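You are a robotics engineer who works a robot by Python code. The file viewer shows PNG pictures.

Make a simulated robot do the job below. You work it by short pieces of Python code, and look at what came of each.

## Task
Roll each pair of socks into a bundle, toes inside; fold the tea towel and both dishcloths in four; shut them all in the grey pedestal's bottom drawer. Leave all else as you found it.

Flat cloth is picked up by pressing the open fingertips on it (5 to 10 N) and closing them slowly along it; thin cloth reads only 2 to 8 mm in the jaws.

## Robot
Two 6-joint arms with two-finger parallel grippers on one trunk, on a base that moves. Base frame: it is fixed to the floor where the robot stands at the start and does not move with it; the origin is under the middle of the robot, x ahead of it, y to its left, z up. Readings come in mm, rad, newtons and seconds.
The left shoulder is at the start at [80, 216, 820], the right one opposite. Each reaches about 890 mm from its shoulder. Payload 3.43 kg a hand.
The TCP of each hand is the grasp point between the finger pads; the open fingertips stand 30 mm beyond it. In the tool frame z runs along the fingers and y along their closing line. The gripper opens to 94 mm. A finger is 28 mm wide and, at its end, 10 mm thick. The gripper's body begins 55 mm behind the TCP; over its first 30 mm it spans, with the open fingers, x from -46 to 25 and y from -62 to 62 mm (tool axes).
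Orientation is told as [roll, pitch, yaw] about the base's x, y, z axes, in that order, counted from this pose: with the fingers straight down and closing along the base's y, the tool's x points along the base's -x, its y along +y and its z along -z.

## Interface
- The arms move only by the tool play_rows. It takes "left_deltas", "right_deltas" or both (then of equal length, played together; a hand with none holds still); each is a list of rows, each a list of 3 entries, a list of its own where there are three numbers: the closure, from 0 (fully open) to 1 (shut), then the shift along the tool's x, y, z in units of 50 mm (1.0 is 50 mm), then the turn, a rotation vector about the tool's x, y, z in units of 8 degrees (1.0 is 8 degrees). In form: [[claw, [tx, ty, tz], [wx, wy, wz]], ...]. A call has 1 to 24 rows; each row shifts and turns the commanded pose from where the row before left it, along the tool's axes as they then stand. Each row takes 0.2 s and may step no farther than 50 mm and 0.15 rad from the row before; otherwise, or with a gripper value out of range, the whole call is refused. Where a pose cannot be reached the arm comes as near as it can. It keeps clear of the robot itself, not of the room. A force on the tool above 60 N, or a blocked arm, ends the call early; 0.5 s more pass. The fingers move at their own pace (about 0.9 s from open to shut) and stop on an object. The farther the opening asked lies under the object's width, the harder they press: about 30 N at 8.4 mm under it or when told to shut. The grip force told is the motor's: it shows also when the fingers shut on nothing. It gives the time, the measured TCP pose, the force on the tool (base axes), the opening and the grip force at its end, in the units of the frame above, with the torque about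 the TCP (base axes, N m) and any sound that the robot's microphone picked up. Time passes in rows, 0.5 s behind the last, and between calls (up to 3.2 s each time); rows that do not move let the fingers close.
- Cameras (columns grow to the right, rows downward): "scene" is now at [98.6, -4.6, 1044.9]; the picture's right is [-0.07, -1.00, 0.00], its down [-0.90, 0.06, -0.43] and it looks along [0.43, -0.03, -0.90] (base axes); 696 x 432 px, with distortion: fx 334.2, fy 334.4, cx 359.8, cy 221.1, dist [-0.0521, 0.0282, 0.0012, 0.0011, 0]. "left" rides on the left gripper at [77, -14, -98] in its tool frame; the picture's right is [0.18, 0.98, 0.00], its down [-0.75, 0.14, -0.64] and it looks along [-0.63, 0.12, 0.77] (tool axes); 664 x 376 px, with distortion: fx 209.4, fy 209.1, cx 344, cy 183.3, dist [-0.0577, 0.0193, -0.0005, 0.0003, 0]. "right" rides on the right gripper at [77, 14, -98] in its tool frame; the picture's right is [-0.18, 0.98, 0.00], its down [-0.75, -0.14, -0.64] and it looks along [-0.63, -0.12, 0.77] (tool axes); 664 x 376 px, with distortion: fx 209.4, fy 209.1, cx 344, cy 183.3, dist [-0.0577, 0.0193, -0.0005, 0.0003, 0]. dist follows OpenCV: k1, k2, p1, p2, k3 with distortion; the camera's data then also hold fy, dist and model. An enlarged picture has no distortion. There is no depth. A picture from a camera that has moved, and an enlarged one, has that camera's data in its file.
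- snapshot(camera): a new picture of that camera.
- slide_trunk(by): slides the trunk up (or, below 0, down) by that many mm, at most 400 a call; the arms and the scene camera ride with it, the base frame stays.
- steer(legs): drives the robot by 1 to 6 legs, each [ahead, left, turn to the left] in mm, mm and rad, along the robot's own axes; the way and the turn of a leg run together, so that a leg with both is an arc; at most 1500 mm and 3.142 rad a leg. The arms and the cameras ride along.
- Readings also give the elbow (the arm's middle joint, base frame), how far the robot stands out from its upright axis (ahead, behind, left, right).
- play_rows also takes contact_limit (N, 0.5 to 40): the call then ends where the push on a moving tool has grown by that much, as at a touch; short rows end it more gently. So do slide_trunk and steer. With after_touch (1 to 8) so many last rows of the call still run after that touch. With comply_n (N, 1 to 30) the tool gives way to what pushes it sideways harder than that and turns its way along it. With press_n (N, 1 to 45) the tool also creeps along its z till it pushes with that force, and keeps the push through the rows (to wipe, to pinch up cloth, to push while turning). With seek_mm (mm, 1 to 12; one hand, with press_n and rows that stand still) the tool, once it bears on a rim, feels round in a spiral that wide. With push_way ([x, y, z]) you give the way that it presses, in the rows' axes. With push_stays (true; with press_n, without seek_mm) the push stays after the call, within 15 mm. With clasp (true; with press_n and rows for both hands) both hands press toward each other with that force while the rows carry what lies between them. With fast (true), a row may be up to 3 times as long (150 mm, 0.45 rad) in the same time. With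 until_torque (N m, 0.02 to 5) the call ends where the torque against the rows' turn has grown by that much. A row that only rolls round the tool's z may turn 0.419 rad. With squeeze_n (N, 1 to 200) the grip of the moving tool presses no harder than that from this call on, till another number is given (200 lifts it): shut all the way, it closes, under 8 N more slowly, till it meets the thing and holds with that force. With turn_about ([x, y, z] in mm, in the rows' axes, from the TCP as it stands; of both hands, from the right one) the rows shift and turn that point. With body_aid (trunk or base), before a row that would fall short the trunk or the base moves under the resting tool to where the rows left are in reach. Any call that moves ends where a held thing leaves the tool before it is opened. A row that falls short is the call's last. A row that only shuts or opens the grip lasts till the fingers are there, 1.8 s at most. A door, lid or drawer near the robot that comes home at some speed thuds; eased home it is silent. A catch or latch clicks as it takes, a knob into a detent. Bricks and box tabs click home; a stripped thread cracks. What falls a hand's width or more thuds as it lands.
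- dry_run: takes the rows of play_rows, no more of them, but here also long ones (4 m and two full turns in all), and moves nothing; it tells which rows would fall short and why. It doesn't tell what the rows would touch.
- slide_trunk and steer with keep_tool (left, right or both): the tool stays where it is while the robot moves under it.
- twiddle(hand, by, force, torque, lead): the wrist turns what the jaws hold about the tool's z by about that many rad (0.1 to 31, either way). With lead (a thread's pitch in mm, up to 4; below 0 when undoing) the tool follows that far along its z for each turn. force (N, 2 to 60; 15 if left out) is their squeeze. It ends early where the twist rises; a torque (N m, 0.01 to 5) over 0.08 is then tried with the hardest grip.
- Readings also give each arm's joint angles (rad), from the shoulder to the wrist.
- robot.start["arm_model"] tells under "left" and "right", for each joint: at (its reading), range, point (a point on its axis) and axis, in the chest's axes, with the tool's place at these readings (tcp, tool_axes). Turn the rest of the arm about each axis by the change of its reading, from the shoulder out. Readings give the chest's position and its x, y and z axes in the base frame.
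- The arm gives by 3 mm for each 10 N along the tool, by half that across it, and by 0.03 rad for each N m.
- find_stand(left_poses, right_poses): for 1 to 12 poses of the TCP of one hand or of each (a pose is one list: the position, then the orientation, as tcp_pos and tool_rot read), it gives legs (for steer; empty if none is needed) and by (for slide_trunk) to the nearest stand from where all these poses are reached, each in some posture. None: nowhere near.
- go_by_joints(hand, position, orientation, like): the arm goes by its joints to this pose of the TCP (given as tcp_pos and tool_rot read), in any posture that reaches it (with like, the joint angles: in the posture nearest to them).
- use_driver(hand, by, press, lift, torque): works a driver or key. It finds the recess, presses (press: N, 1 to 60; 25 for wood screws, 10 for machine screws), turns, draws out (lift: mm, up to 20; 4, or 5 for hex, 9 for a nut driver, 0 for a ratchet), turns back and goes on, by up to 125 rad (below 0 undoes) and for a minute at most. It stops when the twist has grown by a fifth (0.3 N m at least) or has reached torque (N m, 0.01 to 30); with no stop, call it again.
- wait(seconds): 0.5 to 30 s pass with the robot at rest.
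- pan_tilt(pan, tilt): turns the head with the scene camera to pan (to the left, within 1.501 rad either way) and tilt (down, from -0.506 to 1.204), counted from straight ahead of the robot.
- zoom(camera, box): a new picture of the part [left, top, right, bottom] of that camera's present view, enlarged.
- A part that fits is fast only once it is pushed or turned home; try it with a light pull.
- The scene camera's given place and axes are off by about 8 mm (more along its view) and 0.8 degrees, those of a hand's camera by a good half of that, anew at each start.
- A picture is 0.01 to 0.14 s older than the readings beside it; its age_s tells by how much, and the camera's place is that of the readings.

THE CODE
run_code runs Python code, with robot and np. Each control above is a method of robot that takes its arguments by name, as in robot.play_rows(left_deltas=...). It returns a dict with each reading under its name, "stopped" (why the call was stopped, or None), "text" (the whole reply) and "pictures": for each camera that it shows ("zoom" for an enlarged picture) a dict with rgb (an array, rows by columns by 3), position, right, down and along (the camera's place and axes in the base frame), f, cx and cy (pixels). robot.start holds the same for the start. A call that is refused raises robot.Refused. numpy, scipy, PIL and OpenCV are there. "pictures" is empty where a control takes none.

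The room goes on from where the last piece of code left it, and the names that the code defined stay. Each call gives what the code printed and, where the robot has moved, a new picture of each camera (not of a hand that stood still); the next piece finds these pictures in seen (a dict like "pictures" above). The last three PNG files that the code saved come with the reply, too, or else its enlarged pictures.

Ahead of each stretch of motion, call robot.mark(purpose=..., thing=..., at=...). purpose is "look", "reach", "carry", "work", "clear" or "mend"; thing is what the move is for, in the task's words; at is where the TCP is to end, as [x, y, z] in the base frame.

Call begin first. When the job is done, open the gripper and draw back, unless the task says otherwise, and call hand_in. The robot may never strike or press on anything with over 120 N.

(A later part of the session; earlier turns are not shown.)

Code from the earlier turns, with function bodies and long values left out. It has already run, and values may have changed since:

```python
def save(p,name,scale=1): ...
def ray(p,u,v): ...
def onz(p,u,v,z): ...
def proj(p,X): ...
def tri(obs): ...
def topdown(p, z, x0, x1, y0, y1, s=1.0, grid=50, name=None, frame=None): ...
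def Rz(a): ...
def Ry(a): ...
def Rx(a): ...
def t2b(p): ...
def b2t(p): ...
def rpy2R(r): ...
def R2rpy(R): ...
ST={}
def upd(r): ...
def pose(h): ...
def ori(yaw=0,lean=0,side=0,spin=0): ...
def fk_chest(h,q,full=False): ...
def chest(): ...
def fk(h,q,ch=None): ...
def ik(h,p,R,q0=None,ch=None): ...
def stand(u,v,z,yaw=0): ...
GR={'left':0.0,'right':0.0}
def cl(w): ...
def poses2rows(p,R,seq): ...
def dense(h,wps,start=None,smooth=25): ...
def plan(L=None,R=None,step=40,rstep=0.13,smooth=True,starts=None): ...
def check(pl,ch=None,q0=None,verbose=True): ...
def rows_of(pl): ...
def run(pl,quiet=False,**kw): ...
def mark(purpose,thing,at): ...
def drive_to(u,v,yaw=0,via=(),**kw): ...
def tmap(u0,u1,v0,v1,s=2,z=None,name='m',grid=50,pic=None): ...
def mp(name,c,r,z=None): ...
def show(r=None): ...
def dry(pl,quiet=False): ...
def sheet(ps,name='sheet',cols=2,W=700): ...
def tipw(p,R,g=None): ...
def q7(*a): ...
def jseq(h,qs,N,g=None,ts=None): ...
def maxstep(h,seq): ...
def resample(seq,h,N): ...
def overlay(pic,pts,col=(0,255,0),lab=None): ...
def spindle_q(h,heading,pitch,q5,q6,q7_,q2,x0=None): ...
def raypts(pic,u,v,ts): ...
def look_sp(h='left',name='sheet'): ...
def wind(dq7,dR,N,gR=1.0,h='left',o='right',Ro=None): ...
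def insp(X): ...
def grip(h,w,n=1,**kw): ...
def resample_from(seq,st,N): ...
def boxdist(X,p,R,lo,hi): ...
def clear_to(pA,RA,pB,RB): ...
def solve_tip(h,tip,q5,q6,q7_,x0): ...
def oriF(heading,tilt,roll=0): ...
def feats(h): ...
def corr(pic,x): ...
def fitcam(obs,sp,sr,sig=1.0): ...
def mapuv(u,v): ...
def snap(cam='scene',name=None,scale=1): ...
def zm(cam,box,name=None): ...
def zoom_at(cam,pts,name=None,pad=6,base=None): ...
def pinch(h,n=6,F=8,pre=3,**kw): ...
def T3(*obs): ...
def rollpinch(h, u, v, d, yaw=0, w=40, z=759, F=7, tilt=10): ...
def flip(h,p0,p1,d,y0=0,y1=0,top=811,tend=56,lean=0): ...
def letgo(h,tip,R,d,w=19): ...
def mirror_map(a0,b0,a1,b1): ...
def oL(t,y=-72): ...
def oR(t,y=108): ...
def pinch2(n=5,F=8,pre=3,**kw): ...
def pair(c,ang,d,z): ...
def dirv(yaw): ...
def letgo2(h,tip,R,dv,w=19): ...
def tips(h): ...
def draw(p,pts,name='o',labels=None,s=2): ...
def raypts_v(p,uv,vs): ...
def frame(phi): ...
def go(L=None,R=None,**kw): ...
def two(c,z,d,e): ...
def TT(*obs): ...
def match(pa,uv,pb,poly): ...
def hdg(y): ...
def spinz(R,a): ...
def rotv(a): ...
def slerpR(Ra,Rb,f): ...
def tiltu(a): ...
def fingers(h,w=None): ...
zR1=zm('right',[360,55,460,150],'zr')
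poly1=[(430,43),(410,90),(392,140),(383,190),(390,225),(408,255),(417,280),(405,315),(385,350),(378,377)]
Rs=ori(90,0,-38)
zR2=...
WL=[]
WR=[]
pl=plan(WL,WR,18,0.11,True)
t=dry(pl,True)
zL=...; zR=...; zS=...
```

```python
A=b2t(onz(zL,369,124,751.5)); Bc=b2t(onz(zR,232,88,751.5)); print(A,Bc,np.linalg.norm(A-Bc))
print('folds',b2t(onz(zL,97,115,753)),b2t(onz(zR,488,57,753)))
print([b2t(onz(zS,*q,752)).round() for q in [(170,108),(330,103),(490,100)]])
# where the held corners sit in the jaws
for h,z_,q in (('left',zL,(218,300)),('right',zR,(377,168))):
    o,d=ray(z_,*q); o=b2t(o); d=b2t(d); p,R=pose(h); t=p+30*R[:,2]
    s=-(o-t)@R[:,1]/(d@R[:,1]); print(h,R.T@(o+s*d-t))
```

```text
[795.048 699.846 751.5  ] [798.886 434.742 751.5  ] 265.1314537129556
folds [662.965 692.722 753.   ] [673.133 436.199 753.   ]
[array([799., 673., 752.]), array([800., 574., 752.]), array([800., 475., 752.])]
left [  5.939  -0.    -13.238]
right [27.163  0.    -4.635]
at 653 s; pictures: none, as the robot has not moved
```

```python
WL=[];WR=[]
for u,z,vl,vr,t in [(722,835,684,463,6),(762,798,689,465,-6),(783,768,691,465,-13),(786,759,691,465,-14)]:
    WL.append(tipw([u-1,vl,z],ori(-90,0,t),1.0)); WR.append(tipw([u+1,vr,z],ori(90,0,-t),1.0))
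pl=plan(WL,WR,14,0.11,True); t=dry(pl,True); print(t)
if 'short' not in t:
    mark('work','beige dishcloth, first fold',list(WR[-1][0]))
    r=go(WL,WR,step=14,rstep=0.11)
    pS=snap('scene'); zS=zoom_at('scene',[[600,400,750],[860,730,750],[600,730,750],[860,400,750]],'zs',pad=4,base=pS)
    zR=zm('right',[260,40,520,190],'zr'); zL=zm('left',[160,40,420,190],'zl')
```

```text
every row is in reach
left p [792.4 690.2 788. ] z [-0.25 -0.   -0.97] y [ 0.97 -0.   -0.25] F [ 0.1 -2.7  0.7] w 1.9 g 30.2 q [-0.13  0.7   0.78  0.04 -1.73 -1.43]
right p [794.3 465.  788.1] z [-0.24  0.01 -0.97] y [-0.97  0.    0.24] F [-0.9  6.2  1.2] w 2.9 g 6.1 q [-0.22  0.77  0.65  0.06 -1.66 -1.35]
t 655.9 chest [ 191.  556. 1304.] hd -0.006
at 656 s; pictures: scene, right, left, zs.png, zr.png, zl.png
```

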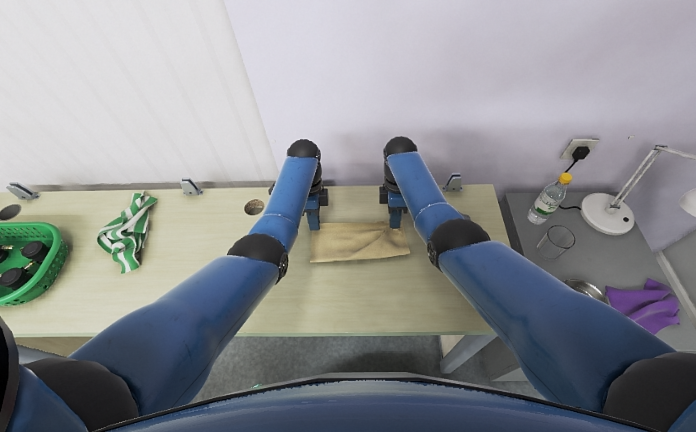

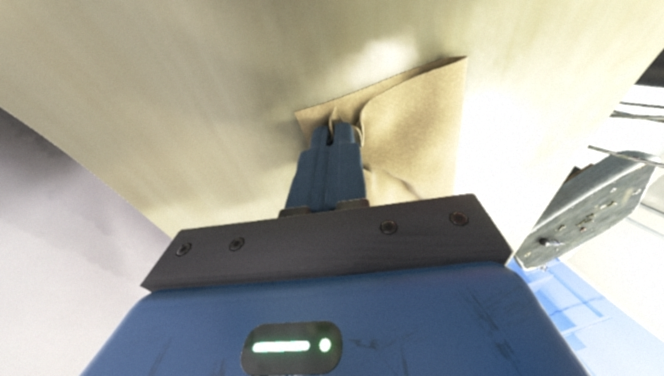

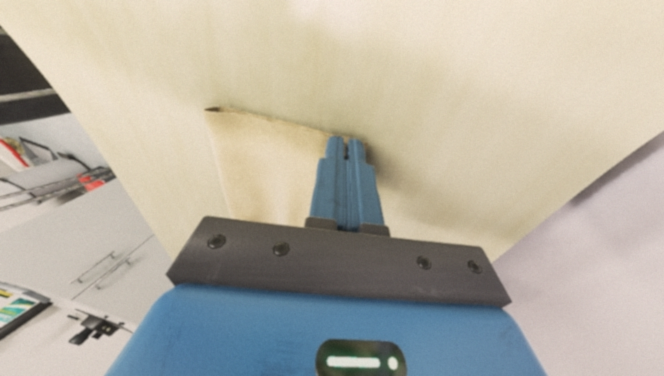

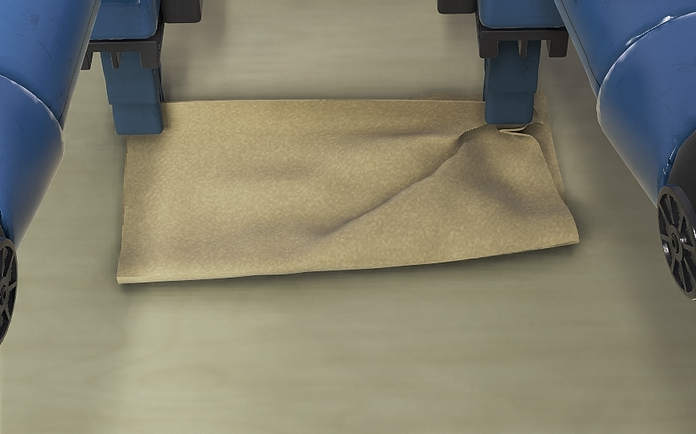

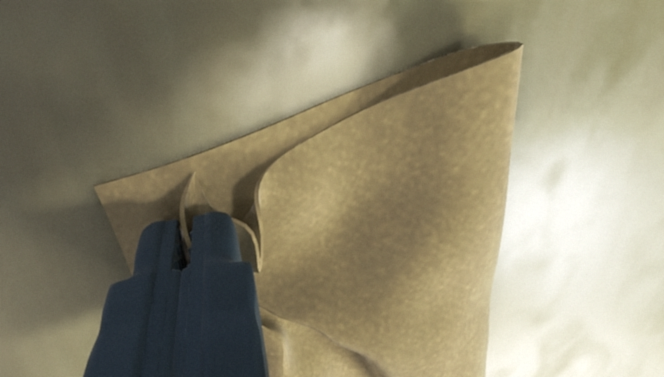

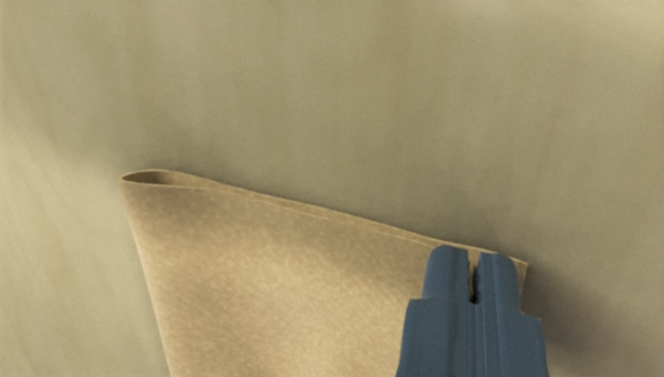

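```python
tL=tips('left'); tR=tips('right'); RL=ori(-90,0,-14); RR_=ori(90,0,14)
WL=[tipw(tL+[0,0,1],RL,cl(10)),tipw(tL+[1,0,3],RL,cl(16)),tipw(tL+[5,0,9],RL,cl(16)),tipw(tL+[12,4,28],ori(-90,0,-8),cl(16)),tipw(tL+[0,40,75],ori(-90,0,6),cl(20))]
WR=[tipw(tR+[0,0,1],RR_,cl(10)),tipw(tR+[1,0,3],RR_,cl(16)),tipw(tR+[5,0,9],RR_,cl(16)),tipw(tR+[12,-4,28],ori(90,0,8),cl(16)),tipw(tR+[0,-45,85],ori(90,0,-6),cl(20))]
pl=plan(WL,WR,20,0.11,False); t=dry(pl,True); print(t)
if 'short' not in t:
    mark('clear','beige dishcloth',list(WR[-1][0]))
    r=go(WL,WR,step=20,rstep=0.11,smooth=False)
    pS=snap('scene'); zS=zoom_at('scene',[[620,400,750],[850,730,750],[620,730,750],[850,400,750]],'zs',pad=4,base=pS)
    tmap(620,860,390,730,2.5,pic=zS,name='m')
```

```text
every row is in reach
left p [781.1 731.1 863.9] z [ 0.11  0.   -0.99] y [0.99 0.   0.11] F [-0.3 -0.1 -1. ] w 19.6 g 0.1 q [-0.08  0.41  1.53 -0.01 -1.84 -1.49]
right p [783.6 420.4 873.8] z [ 0.1  -0.01 -0.99] y [-0.99  0.   -0.1 ] F [-1.   3.4  0. ] w 19.8 g 0.0 q [-0.18  0.45  1.5  -0.03 -1.85 -1.41]
t 657.6 chest [ 191.  556. 1304.] hd -0.006
at 658 s; pictures: scene, right, left, zs.png, m.png
```

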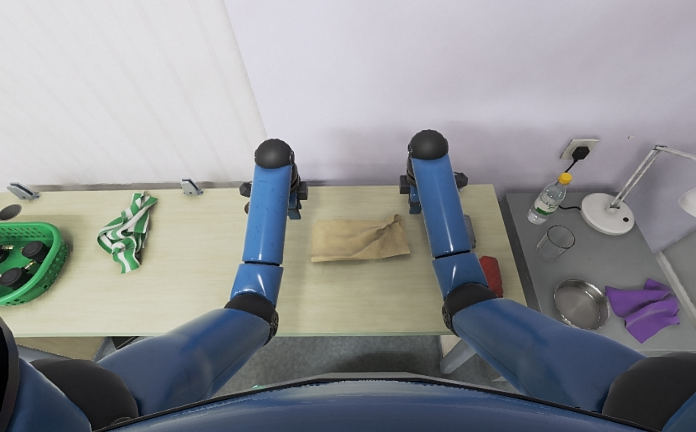

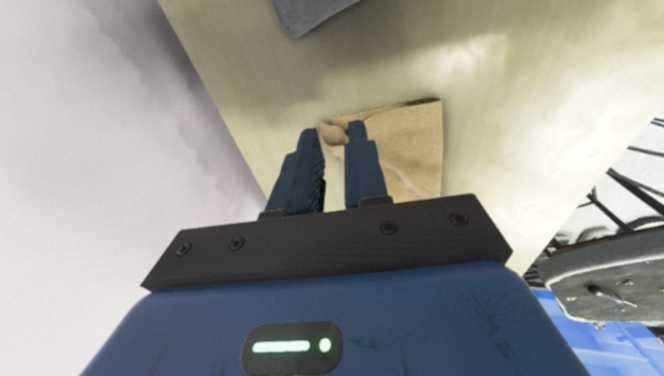

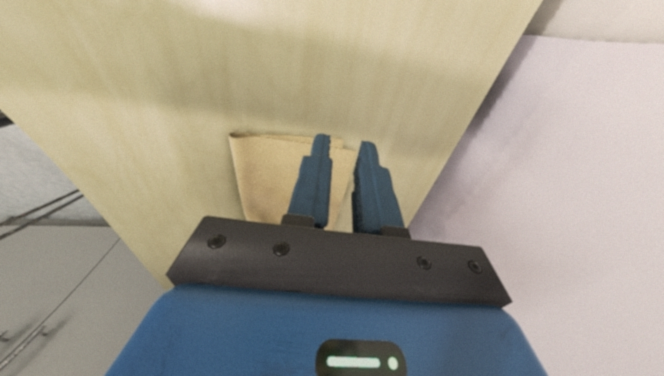

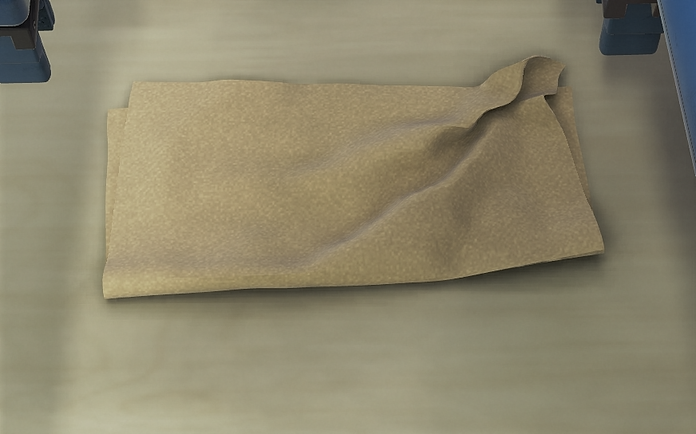

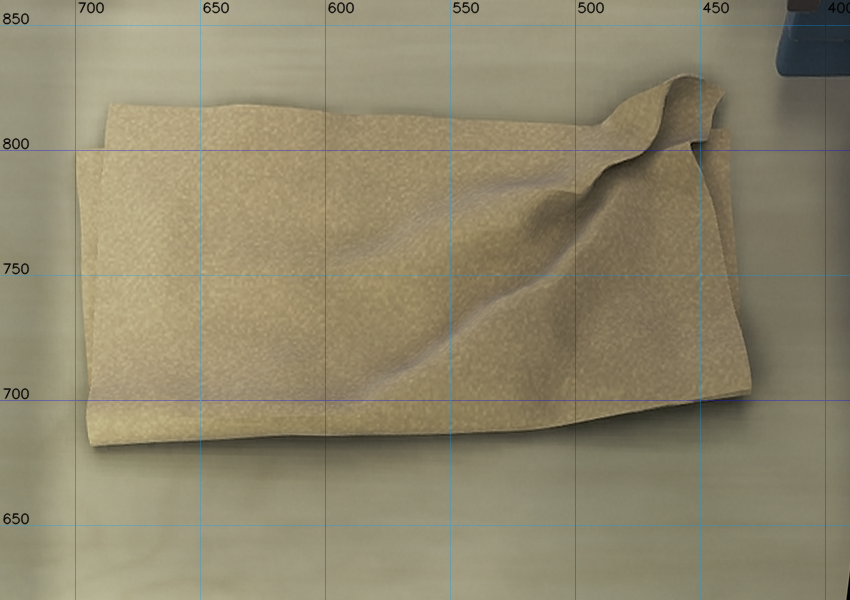

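```python
zS2=zoom_at('scene',[[750,420,750],[850,520,750],[750,520,750],[850,420,750]],'zs2',pad=3,base=pS)
zR=zm('right',[300,90,390,170],'zr'); zR3=zm('right',[300,80,460,210],'zr3')
```

```text
at 658 s; pictures: zs2.png, zr.png, zr3.png
```

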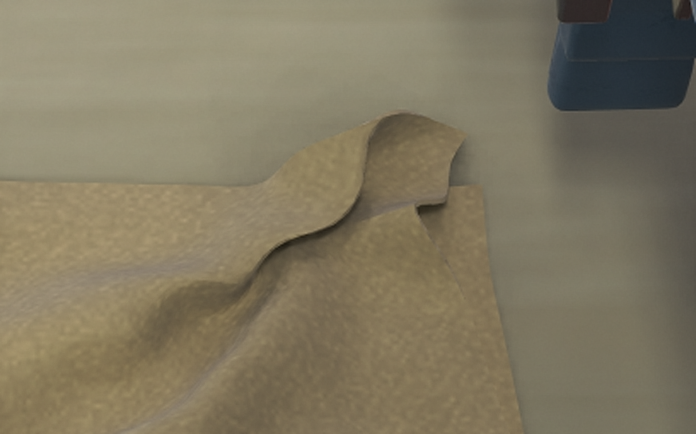

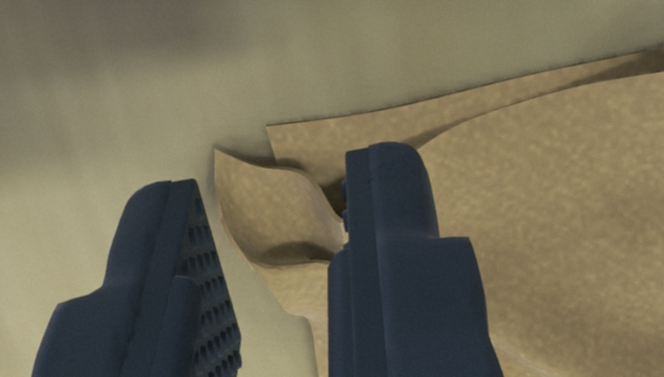

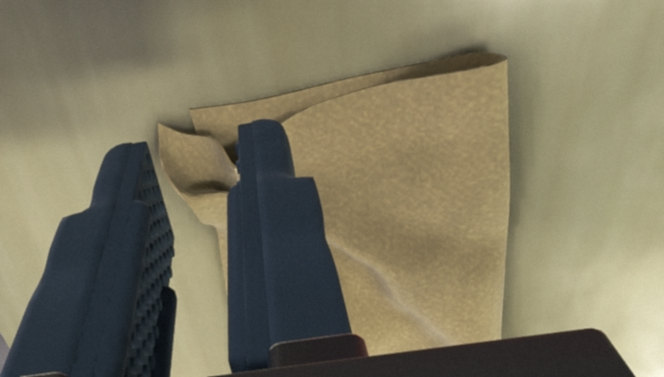

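```python
print('C',TT((zS2,464,131),(zR,215,147)),'B',TT((zS2,482,186),(zR,266,125)))
pe=[(464,131),(435,119),(405,111),(380,115),(345,130),(300,152),(270,178),(255,187)]
for q in [(214,190),(228,232),(252,264),(275,298),(305,317)]:
    m=match(zR,q,zS2,pe); print('top edge',q,m[0].round(0),round(m[1],1),m[2].round())
pe=[(464,131),(452,160),(447,203),(415,206),(440,255),(465,305)]
for q in [(250,163),(300,168),(325,200),(420,145),(470,116)]:
    m=match(zR,q,zS2,pe); print('side edge',q,m[0].round(0),round(m[1],1),m[2].round())
print(TT((zS,604,252),(zR3,507,57)))
```

```text
C (array([821.691, 440.854, 752.821]), 0.2) B (array([808.37 , 437.925, 750.221]), 0.6)
top edge (214, 190) [824. 450. 756.] 0.0 [428. 117.]
top edge (228, 232) [821. 458. 762.] 0.0 [394. 113.]
top edge (252, 264) [816. 465. 766.] 0.0 [367. 121.]
top edge (275, 298) [811. 472. 771.] 0.7 [341. 132.]
top edge (305, 317) [801. 468. 789.] 0.0 [368. 120.]
side edge (250, 163) [813. 444. 757.] 0.0 [456. 152.]
side edge (300, 168) [803. 450. 750.] 0.0 [430. 205.]
side edge (325, 200) [794. 448. 773.] 0.0 [450. 182.]
side edge (420, 145) [773. 446. 756.] 0.0 [461. 297.]
side edge (470, 116) [765. 443. 761.] 4.6 [465. 305.]
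(array([697.353, 432.083, 761.402]), 1.0)
at 658 s; pictures: none, as the robot has not moved
```

```python
Rp=ori(-12,0,0)
WR=[tipw([805,455,815],ori(35,3,0),cl(30)),tipw([812,468,790],Rp,cl(32)),tipw([812,469,759],Rp,cl(32))]
pl=plan(None,WR,20,0.2,True); t=dry(pl,True); print(t); check(pl)
```

```text
every row is in reach
right 11 rows; max err 0.0 at 8 min [-0.24  0.47  0.95 -0.02 -1.84 -1.21] max [-0.18  0.62  1.45  0.02 -1.57  0.44] end [-0.24  0.62  0.95  0.   -1.57  0.44]
at 658 s; pictures: scene
```

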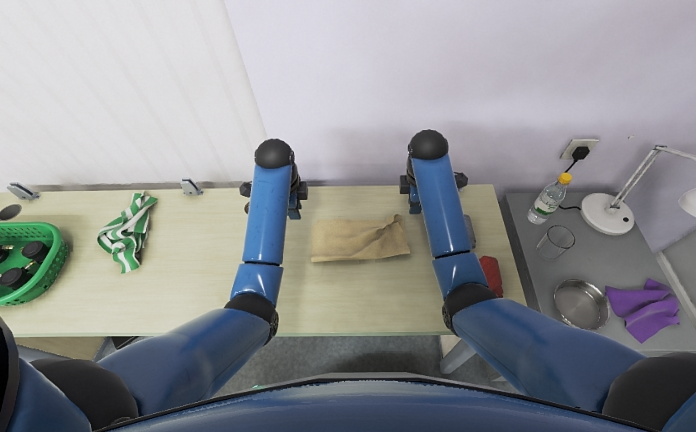

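```python
mark('mend','beige dishcloth, bunched corner',[812,469,789])
r=go(None,WR,step=20,rstep=0.2,quiet=True)
zR=zm('right',[250,60,420,200],'zr')
grip('right',0)
if ST['right_grip_width']>1:
    r=go(None,[tipw([806,470,778],Rp,1.0),tipw([790,473,800],Rp,1.0)],step=14)
    pS=snap('scene'); zS=zoom_at('scene',[[620,400,750],[850,730,750],[620,730,750],[850,400,750]],'zs',pad=4,base=pS)
    zR3=zm('right',[200,20,520,220],'zr3')
```

```text
Traceback (most recent call last):
  File "code247", line 2, in <module>
    r=go(None,WR,step=20,rstep=0.2,quiet=True)
  File "code181", line 7, in go
    r=_go(L,R,**kw)
  File "code17", line 15, in go
    return run(pl,quiet,**kw)
Refused: row 1 steps farther than a row can; nothing moved
at 658 s; pictures: scene
```

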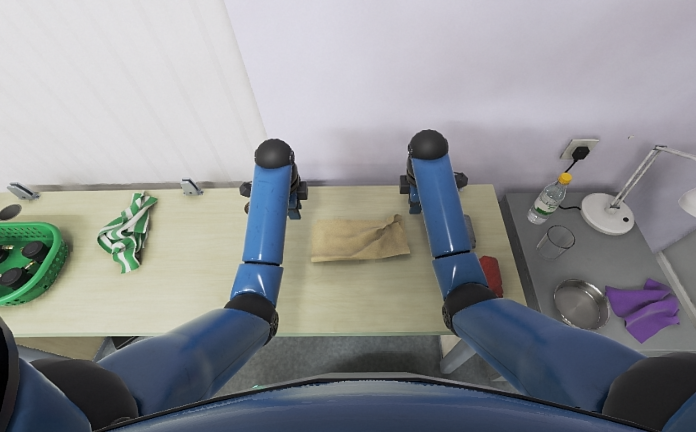

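```python
r=go(None,WR,step=20,rstep=0.14,quiet=True)
zR=zm('right',[250,60,420,200],'zr')
grip('right',0)
if ST['right_grip_width']>1:
    r=go(None,[tipw([806,470,778],Rp,1.0),tipw([790,473,800],Rp,1.0)],step=14)
    pS=snap('scene'); zS=zoom_at('scene',[[620,400,750],[850,730,750],[620,730,750],[850,400,750]],'zs',pad=4,base=pS)
    zR3=zm('right',[200,20,520,220],'zr3')
```

```text
right w 2.9 g 4.5
left p [781.  731.  863.3] z [ 0.1   0.   -0.99] y [0.99 0.   0.1 ] F [-0.6  1.3 -0.8] w 19.6 g 0.0 q [-0.08  0.41  1.53 -0.01 -1.84 -1.49]
right p [789.  473.1 830.6] z [ 0.  0. -1.] y [0.2  0.98 0.  ] F [-0.8  0.3  0. ] w 2.9 g 4.0 q [-0.26  0.54  1.22  0.   -1.76  0.46]
t 668.1 chest [ 191.  556. 1304.] hd -0.006
at 668 s; pictures: scene, right, zr.png, zs.png, zr3.png
```

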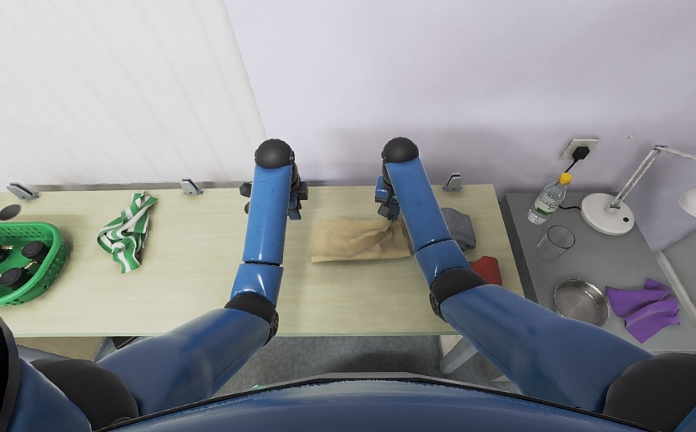

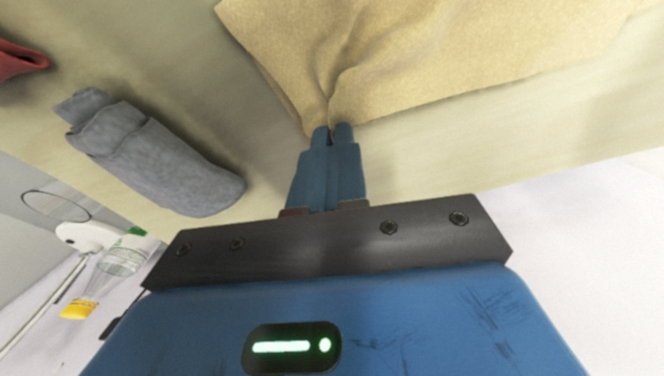

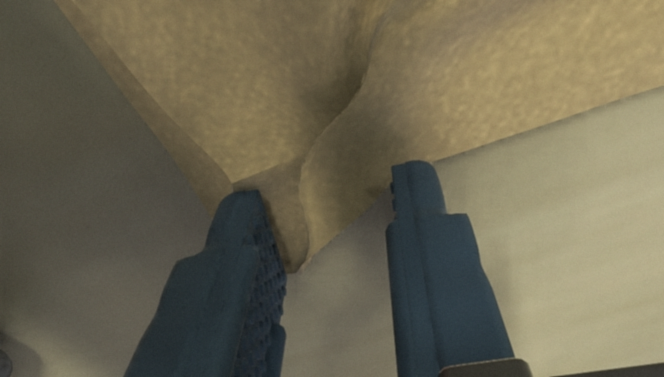

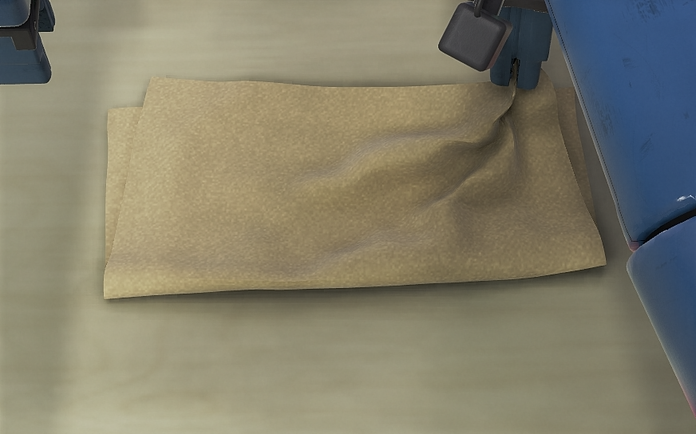

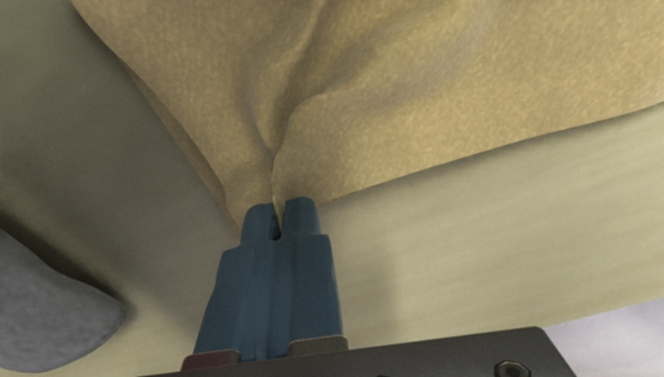

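```python
r=go(None,[tipw([786,480,778],Rp,1.0),tipw([790,483,764],Rp,1.0),tipw([797,481,756],ori(-6,0,0),1.0)],step=9,quiet=True)
pS=snap('scene'); zS=zoom_at('scene',[[620,400,750],[850,730,750],[620,730,750],[850,400,750]],'zs',pad=4,base=pS)
tmap(620,860,390,730,2.5,pic=zS,name='m')
```

```text
at 670 s; pictures: scene, right, zs.png, m.png
```

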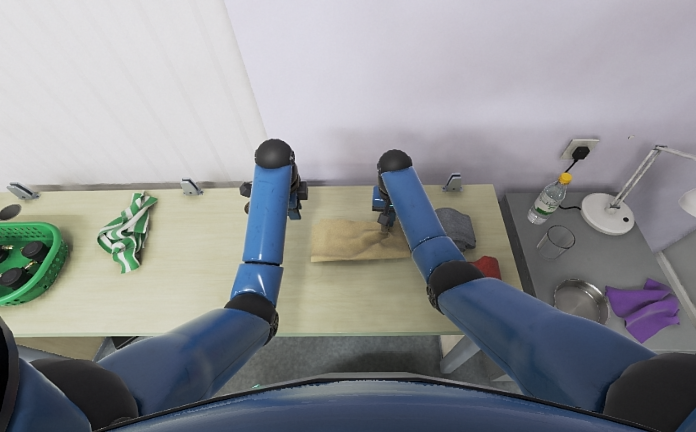

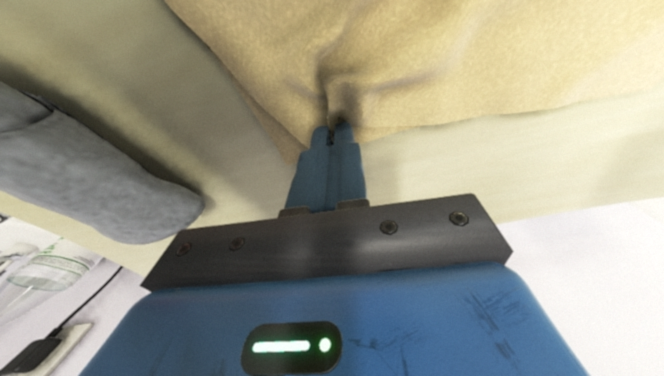

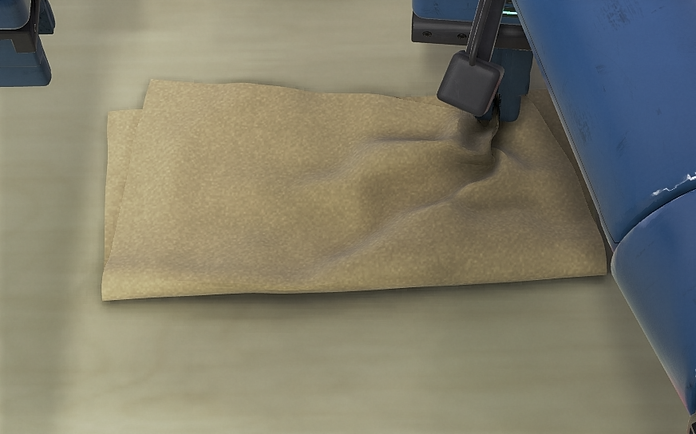

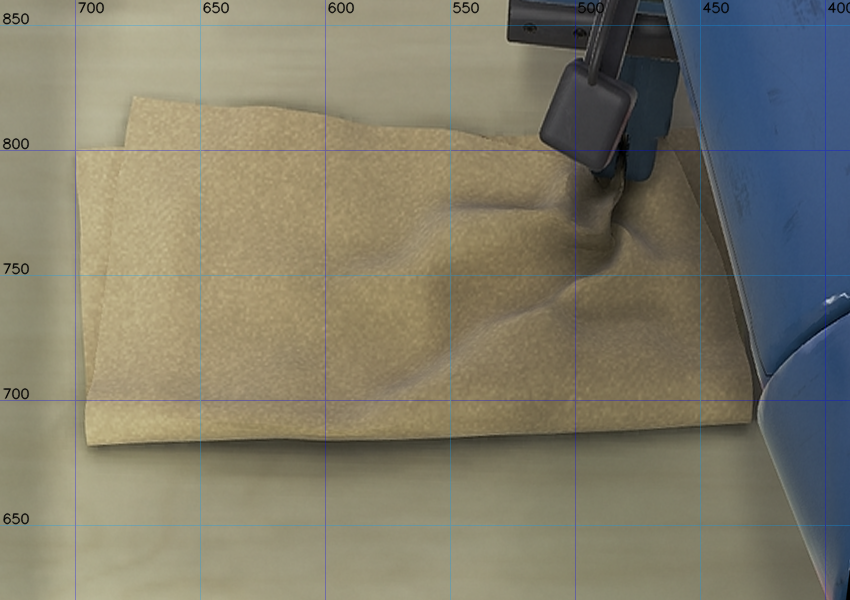

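```python
def unpinch(h,w=44,n=6,F=3,pre=2):
    Z=[[0,0,0],[0,0,0]]; g1=cl(w)
    rows=[[1.0]+Z]*pre+[[float(1+(g1-1)*(i+1)/n)]+Z for i in range(n)]+[[float(g1)]+Z]
    r=upd(robot.play_rows(**{h+'_deltas':rows},press_n=F)); GR[h]=g1
    print('unpinch',tips(h).round(1),'w',ST[h+'_grip_width'],'F',b2t(ST[h+'_ft_force']).round(1),r.get('stopped') or '')
mark('work','beige dishcloth, smooth the corner',[797,481,783])
unpinch('right',44,F=4)
tR=tips('right'); Rp=pose('right')[1]
mark('clear','beige dishcloth',[760,400,880])
r=go(None,[tipw(tR+[0,0,18],Rp,cl(44)),tipw([785,440,815],ori(-3,4,0),cl(46)),tipw([765,400,840],ori(0,8,0),cl(50))],step=26,quiet=True)
pS=snap('scene'); zS=zoom_at('scene',[[620,400,750],[850,730,750],[620,730,750],[850,400,750]],'zs',pad=4,base=pS)
tmap(620,860,390,730,2.5,pic=zS,name='m')
```

```text
unpinch [798.4 480.5 753.6] w 44.4 F [-1.   1.5  3.2]
at 678 s; pictures: scene, right, zs.png, m.png
```

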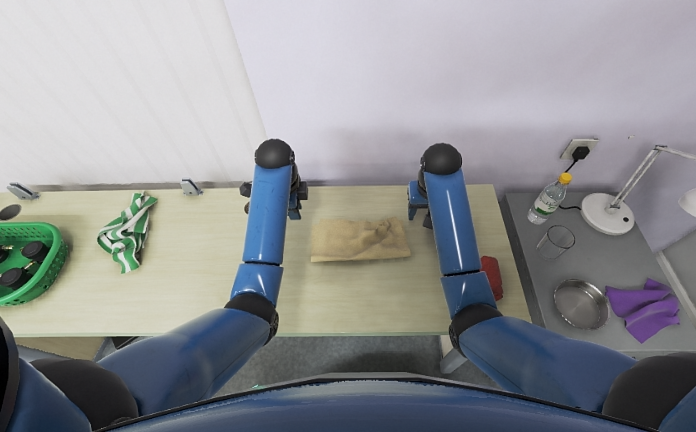

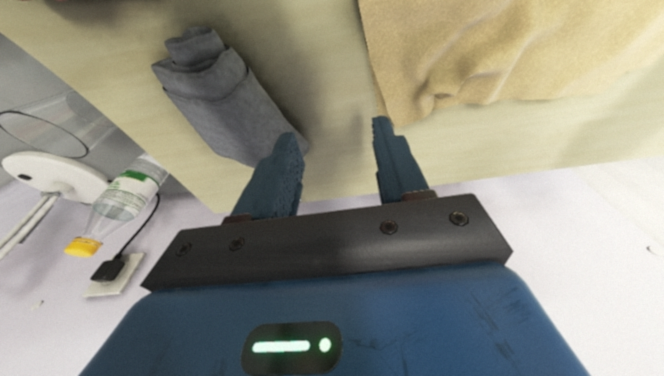

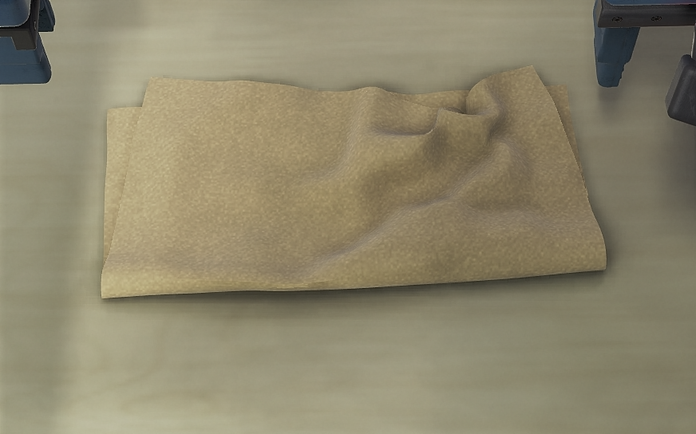

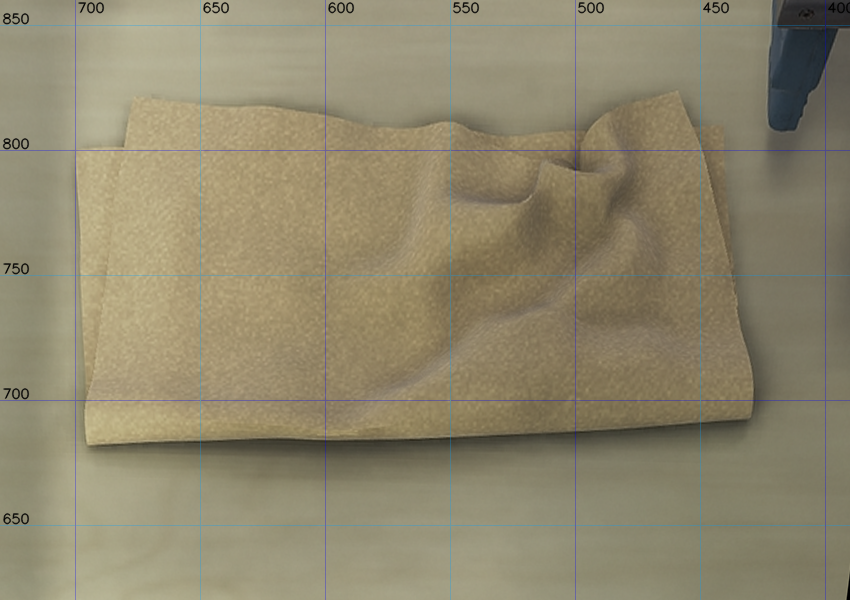

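```python
RL=ori(-90,0,0); RR_=ori(90,0,0)
WL=[tipw([805,700,810],ori(-90,0,3),1.0),tipw([819,668,785],RL,1.0),tipw([820,665,765],RL,1.0),tipw([820,665,756],RL,1.0)]
WR=[tipw([795,440,820],ori(45,4,0),1.0),tipw([818,468,795],ori(86,0,0),1.0),tipw([820,471,770],RR_,1.0),tipw([820,471,757],RR_,1.0)]
mark('reach','beige dishcloth, top corners',[820,471,787])
r=go(WL,WR,step=20,rstep=0.14)
zR=zm('right',[260,60,420,190],'zr'); zL=zm('left',[260,70,420,200],'zl')
```

```text
left p [819.3 665.3 787.1] z [ 0.  0. -1.] y [1. 0. 0.] F [ 0.7 -0.2  1. ] w 0.0 g 23.8 q [-0.18  0.61  0.96 -0.   -1.57 -1.38]
right p [820.4 471.  786.5] z [-0. -0. -1.] y [-1. -0.  0.] F [-2.6  0.8  1.1] w 0.0 g 20.8 q [-0.24  0.66  0.88 -0.   -1.54 -1.34]
t 682.2 chest [ 191.  556. 1304.] hd -0.006
at 682 s; pictures: scene, right, left, zr.png, zl.png
```

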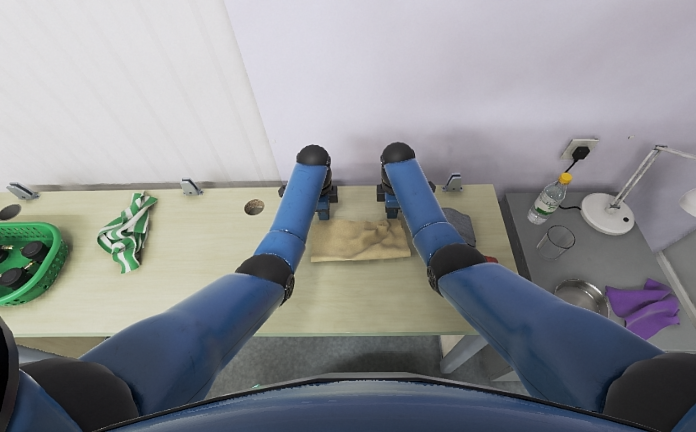

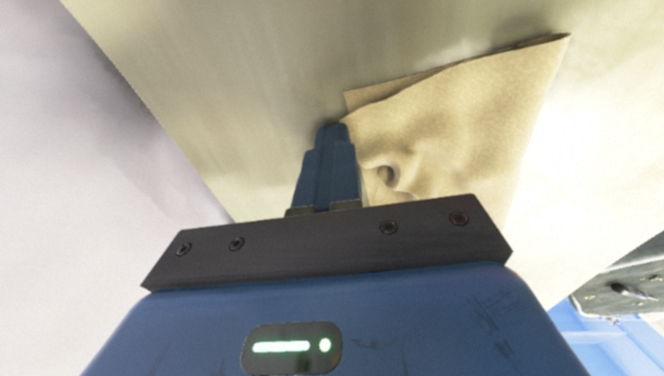

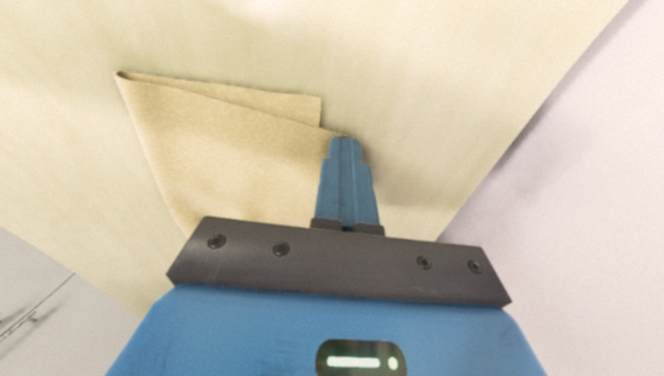

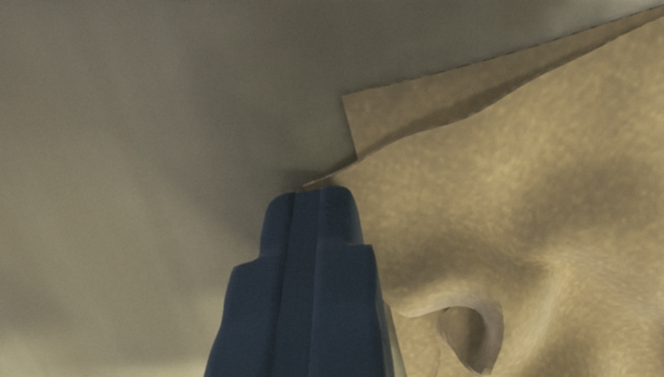

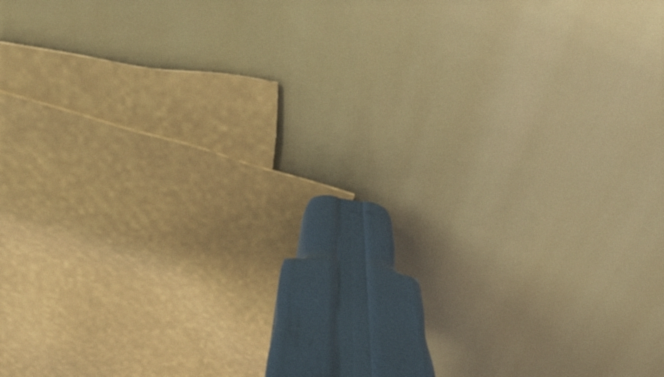

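```python
def stroke(L=None,R=None,F=4,n=6,pre=4):
    kw={}
    for h,dv in (('left',L),('right',R)):
        if dv is None: continue
        Rm=pose(h)[1]; d=Rm.T@np.array(dv,float)/50/n; g=float(GR[h])
        kw[h+'_deltas']=[[g,[0,0,0],[0,0,0]]]*pre+[[g,[float(x) for x in d],[0,0,0]]]*n
    r=upd(robot.play_rows(**kw,press_n=F))
    for h in ('left','right'):
        if h+'_deltas' in kw: print('stroke',h,tips(h).round(1),'F',b2t(ST[h+'_ft_force']).round(1))
    print(r.get('stopped') or '')
mark('work','beige dishcloth, smooth the top layer',[818,448,782])
stroke([-8,24,0],[-2,-23,0],F=4)
pS=snap('scene'); zS=zoom_at('scene',[[620,400,750],[850,730,750],[620,730,750],[850,400,750]],'zs',pad=4,base=pS)
```

```text
stroke left [812.7 687.9 751.7] F [-0.4 -0.8  5.1]
stroke right [819.1 448.7 752. ] F [0.9 2.7 4.2]
at 685 s; pictures: scene, right, left, zs.png
```

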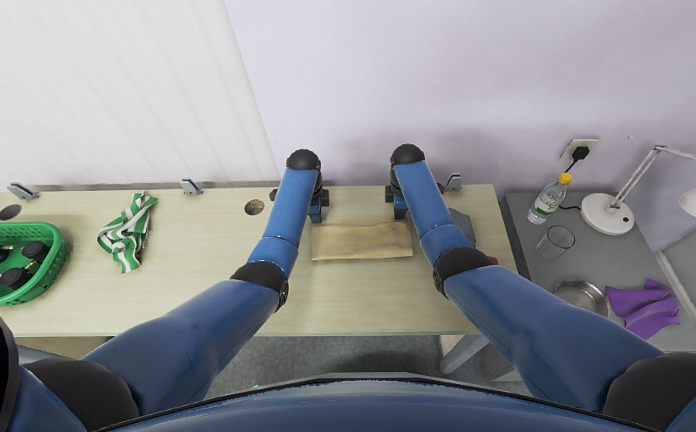

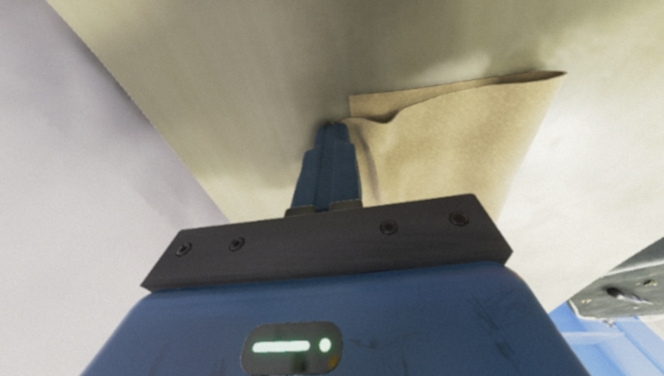

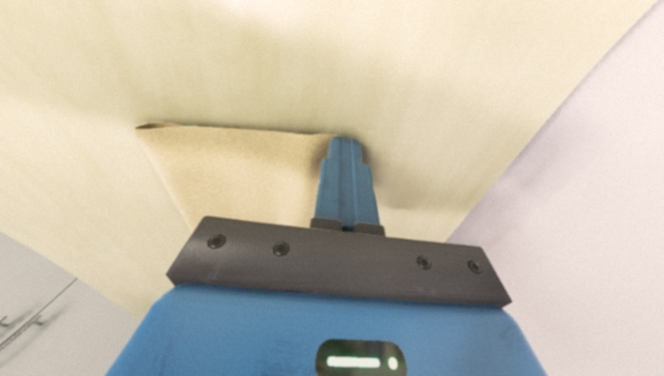

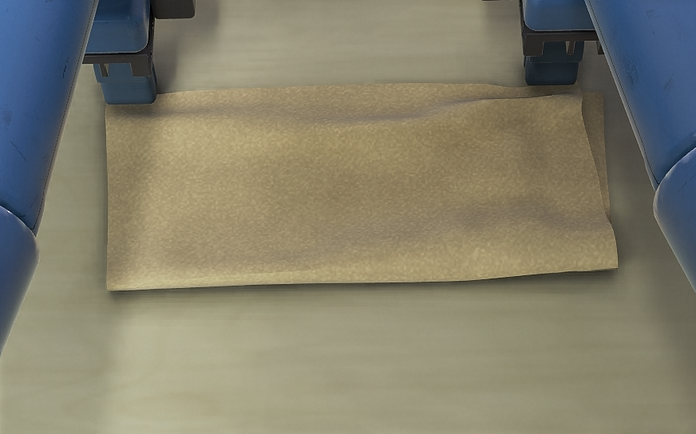

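```python
tL=tips('left'); tR=tips('right')
WL=[tipw(tL+[0,0,22],RL,1.0),tipw([790,670,812],ori(-65,0,0),cl(25)),tipw([762,620,822],ori(-30,0,0),cl(50)),tipw([747,572,812],ori(2,0,0),cl(58))]
WR=[tipw(tR+[0,0,22],RR_,1.0),tipw([790,410,820],ori(72,4,-6),1.0),tipw([730,340,860],ori(45,15,-8),1.0),tipw([660,290,890],ori(20,28,0),1.0)]
mark('reach','beige dishcloth, centre line',[747,568,783])
r=go(WL,WR,step=26,rstep=0.14)
pS=snap('scene'); zS=zoom_at('scene',[[620,400,750],[850,730,750],[620,730,750],[850,400,750]],'zs',pad=4,base=pS)
pL=snap('left'); tmap(620,860,390,730,2.5,pic=pL,name='m')
```

```text
left p [746.1 573.2 838.3] z [-0.01  0.   -1.  ] y [-0.03  1.    0.  ] F [1.3 0.4 0.6] w 58.0 g 0.0 q [-0.39  0.47  1.36 -0.   -1.84  0.43]
right p [644.6 284.8 914.8] z [ 0.44  0.15 -0.88] y [-0.34  0.94 -0.01] F [-0.8 -0.8  2.1] w 0.0 g 20.9 q [ 0.29 -0.05  2.25  0.29 -1.78 -0.52]
t 688.4 chest [ 191.  556. 1304.] hd -0.006
at 688 s; pictures: scene, right, left, zs.png, m.png
```

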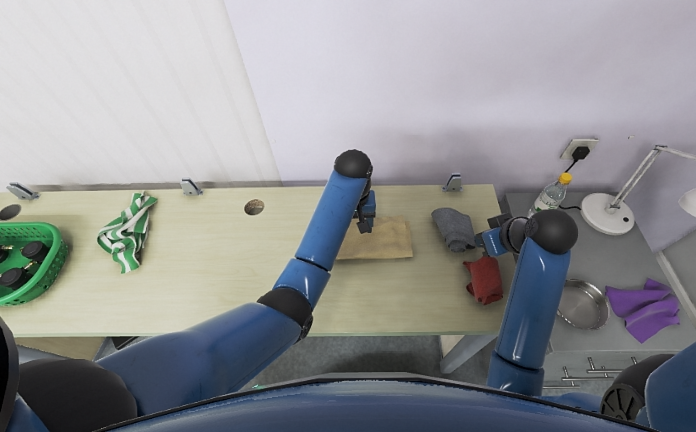

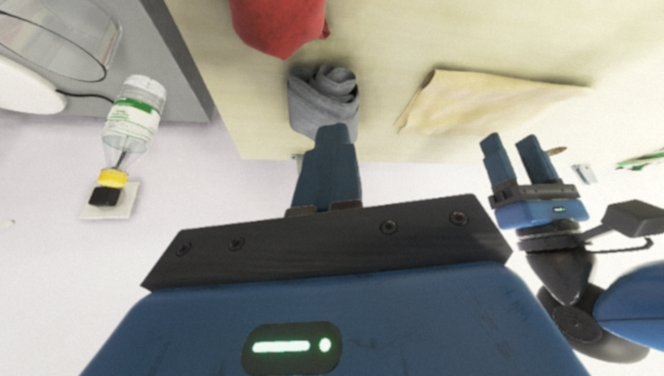

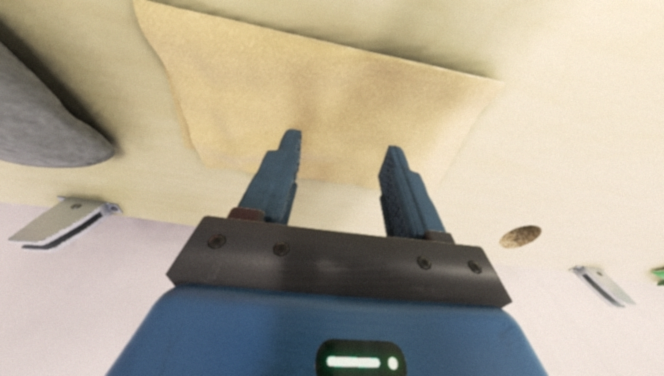

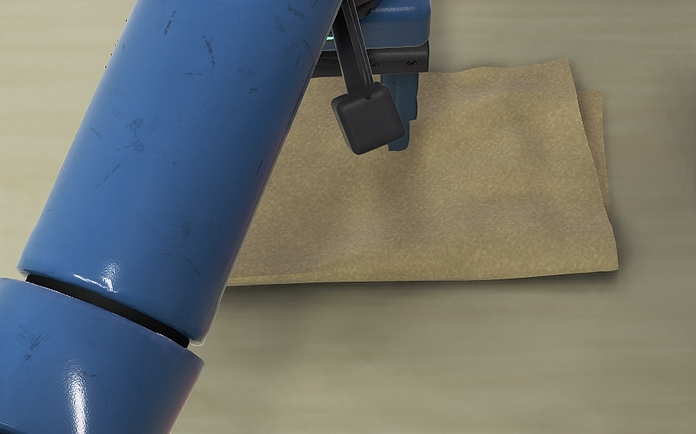

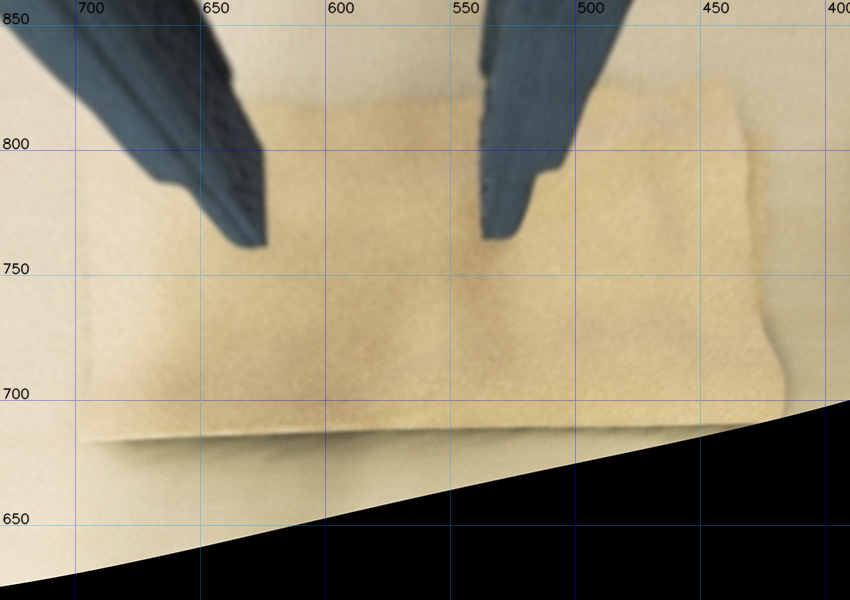

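```python
Rp=ori(1.5,0,0)
r=go([tipw([749,563,775],Rp,cl(58)),tipw([749,562.5,755],Rp,cl(58))],None,step=20,quiet=True)
mark('work','beige dishcloth, second fold',[749,562,783])
pinch('left',n=9,F=8)
zL=zm('left',[250,20,440,190],'zl')
```

```text
pinch left [749.4 562.3 784. ] w 6.8 g 19.8 F [-3.7  0.9 10.2]
at 693 s; pictures: scene, left, zl.png
```

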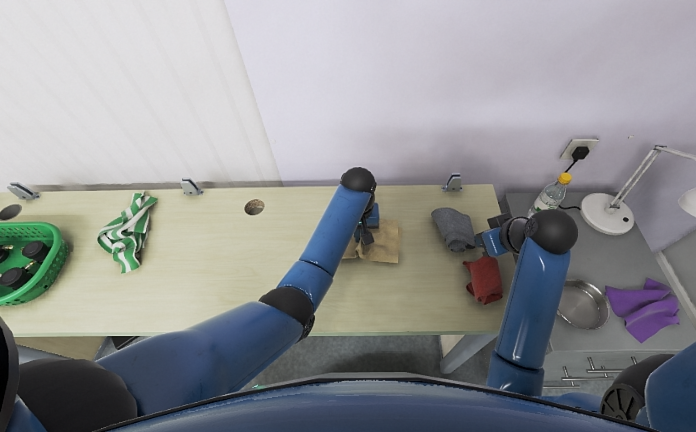

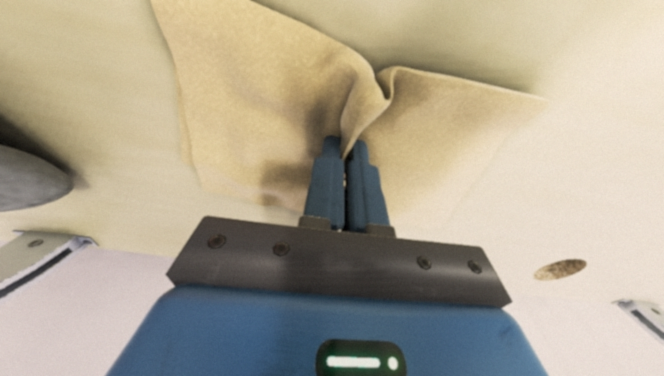

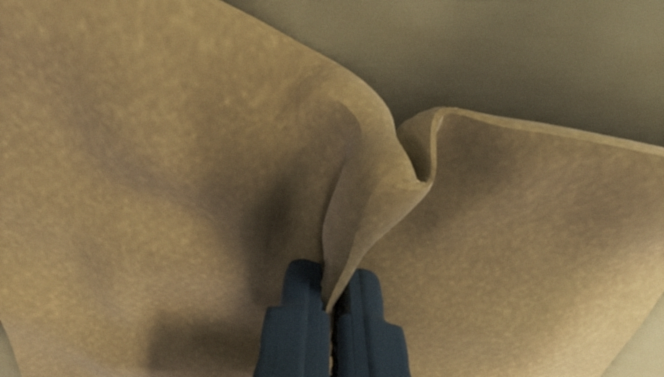

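```python
r=upd(robot.slide_trunk(by=140)); show(r)
pS=snap('scene'); pR=snap('right'); pL=snap('left','l',1)
zR=zoom_at('right',[[660,480,750],[840,640,920],[660,640,920],[840,480,750],[660,480,920]],'zr',pad=8,base=pR)
zS=zoom_at('scene',[[660,470,750],[850,660,900],[660,660,750],[850,470,900]],'zs',pad=4,base=pS)
```

```text
left p [749.3 562.3 917.7] z [ 0. -0. -1.] y [-0.03  1.   -0.  ] F [-0.4 -0.5 -0.7] w 3.8 g 10.7 q [-0.4   0.48  1.16  0.   -1.64  0.44]
right p [ 644.9  285.3 1054. ] z [ 0.44  0.15 -0.88] y [-0.34  0.94 -0.01] F [-1.   0.5  0. ] w 0.0 g 20.7 q [ 0.28 -0.05  2.25  0.29 -1.78 -0.52]
t 695.5 chest [ 191.  556. 1443.] hd -0.006
at 697 s; pictures: scene, right, left, l.png, zr.png, zs.png
```

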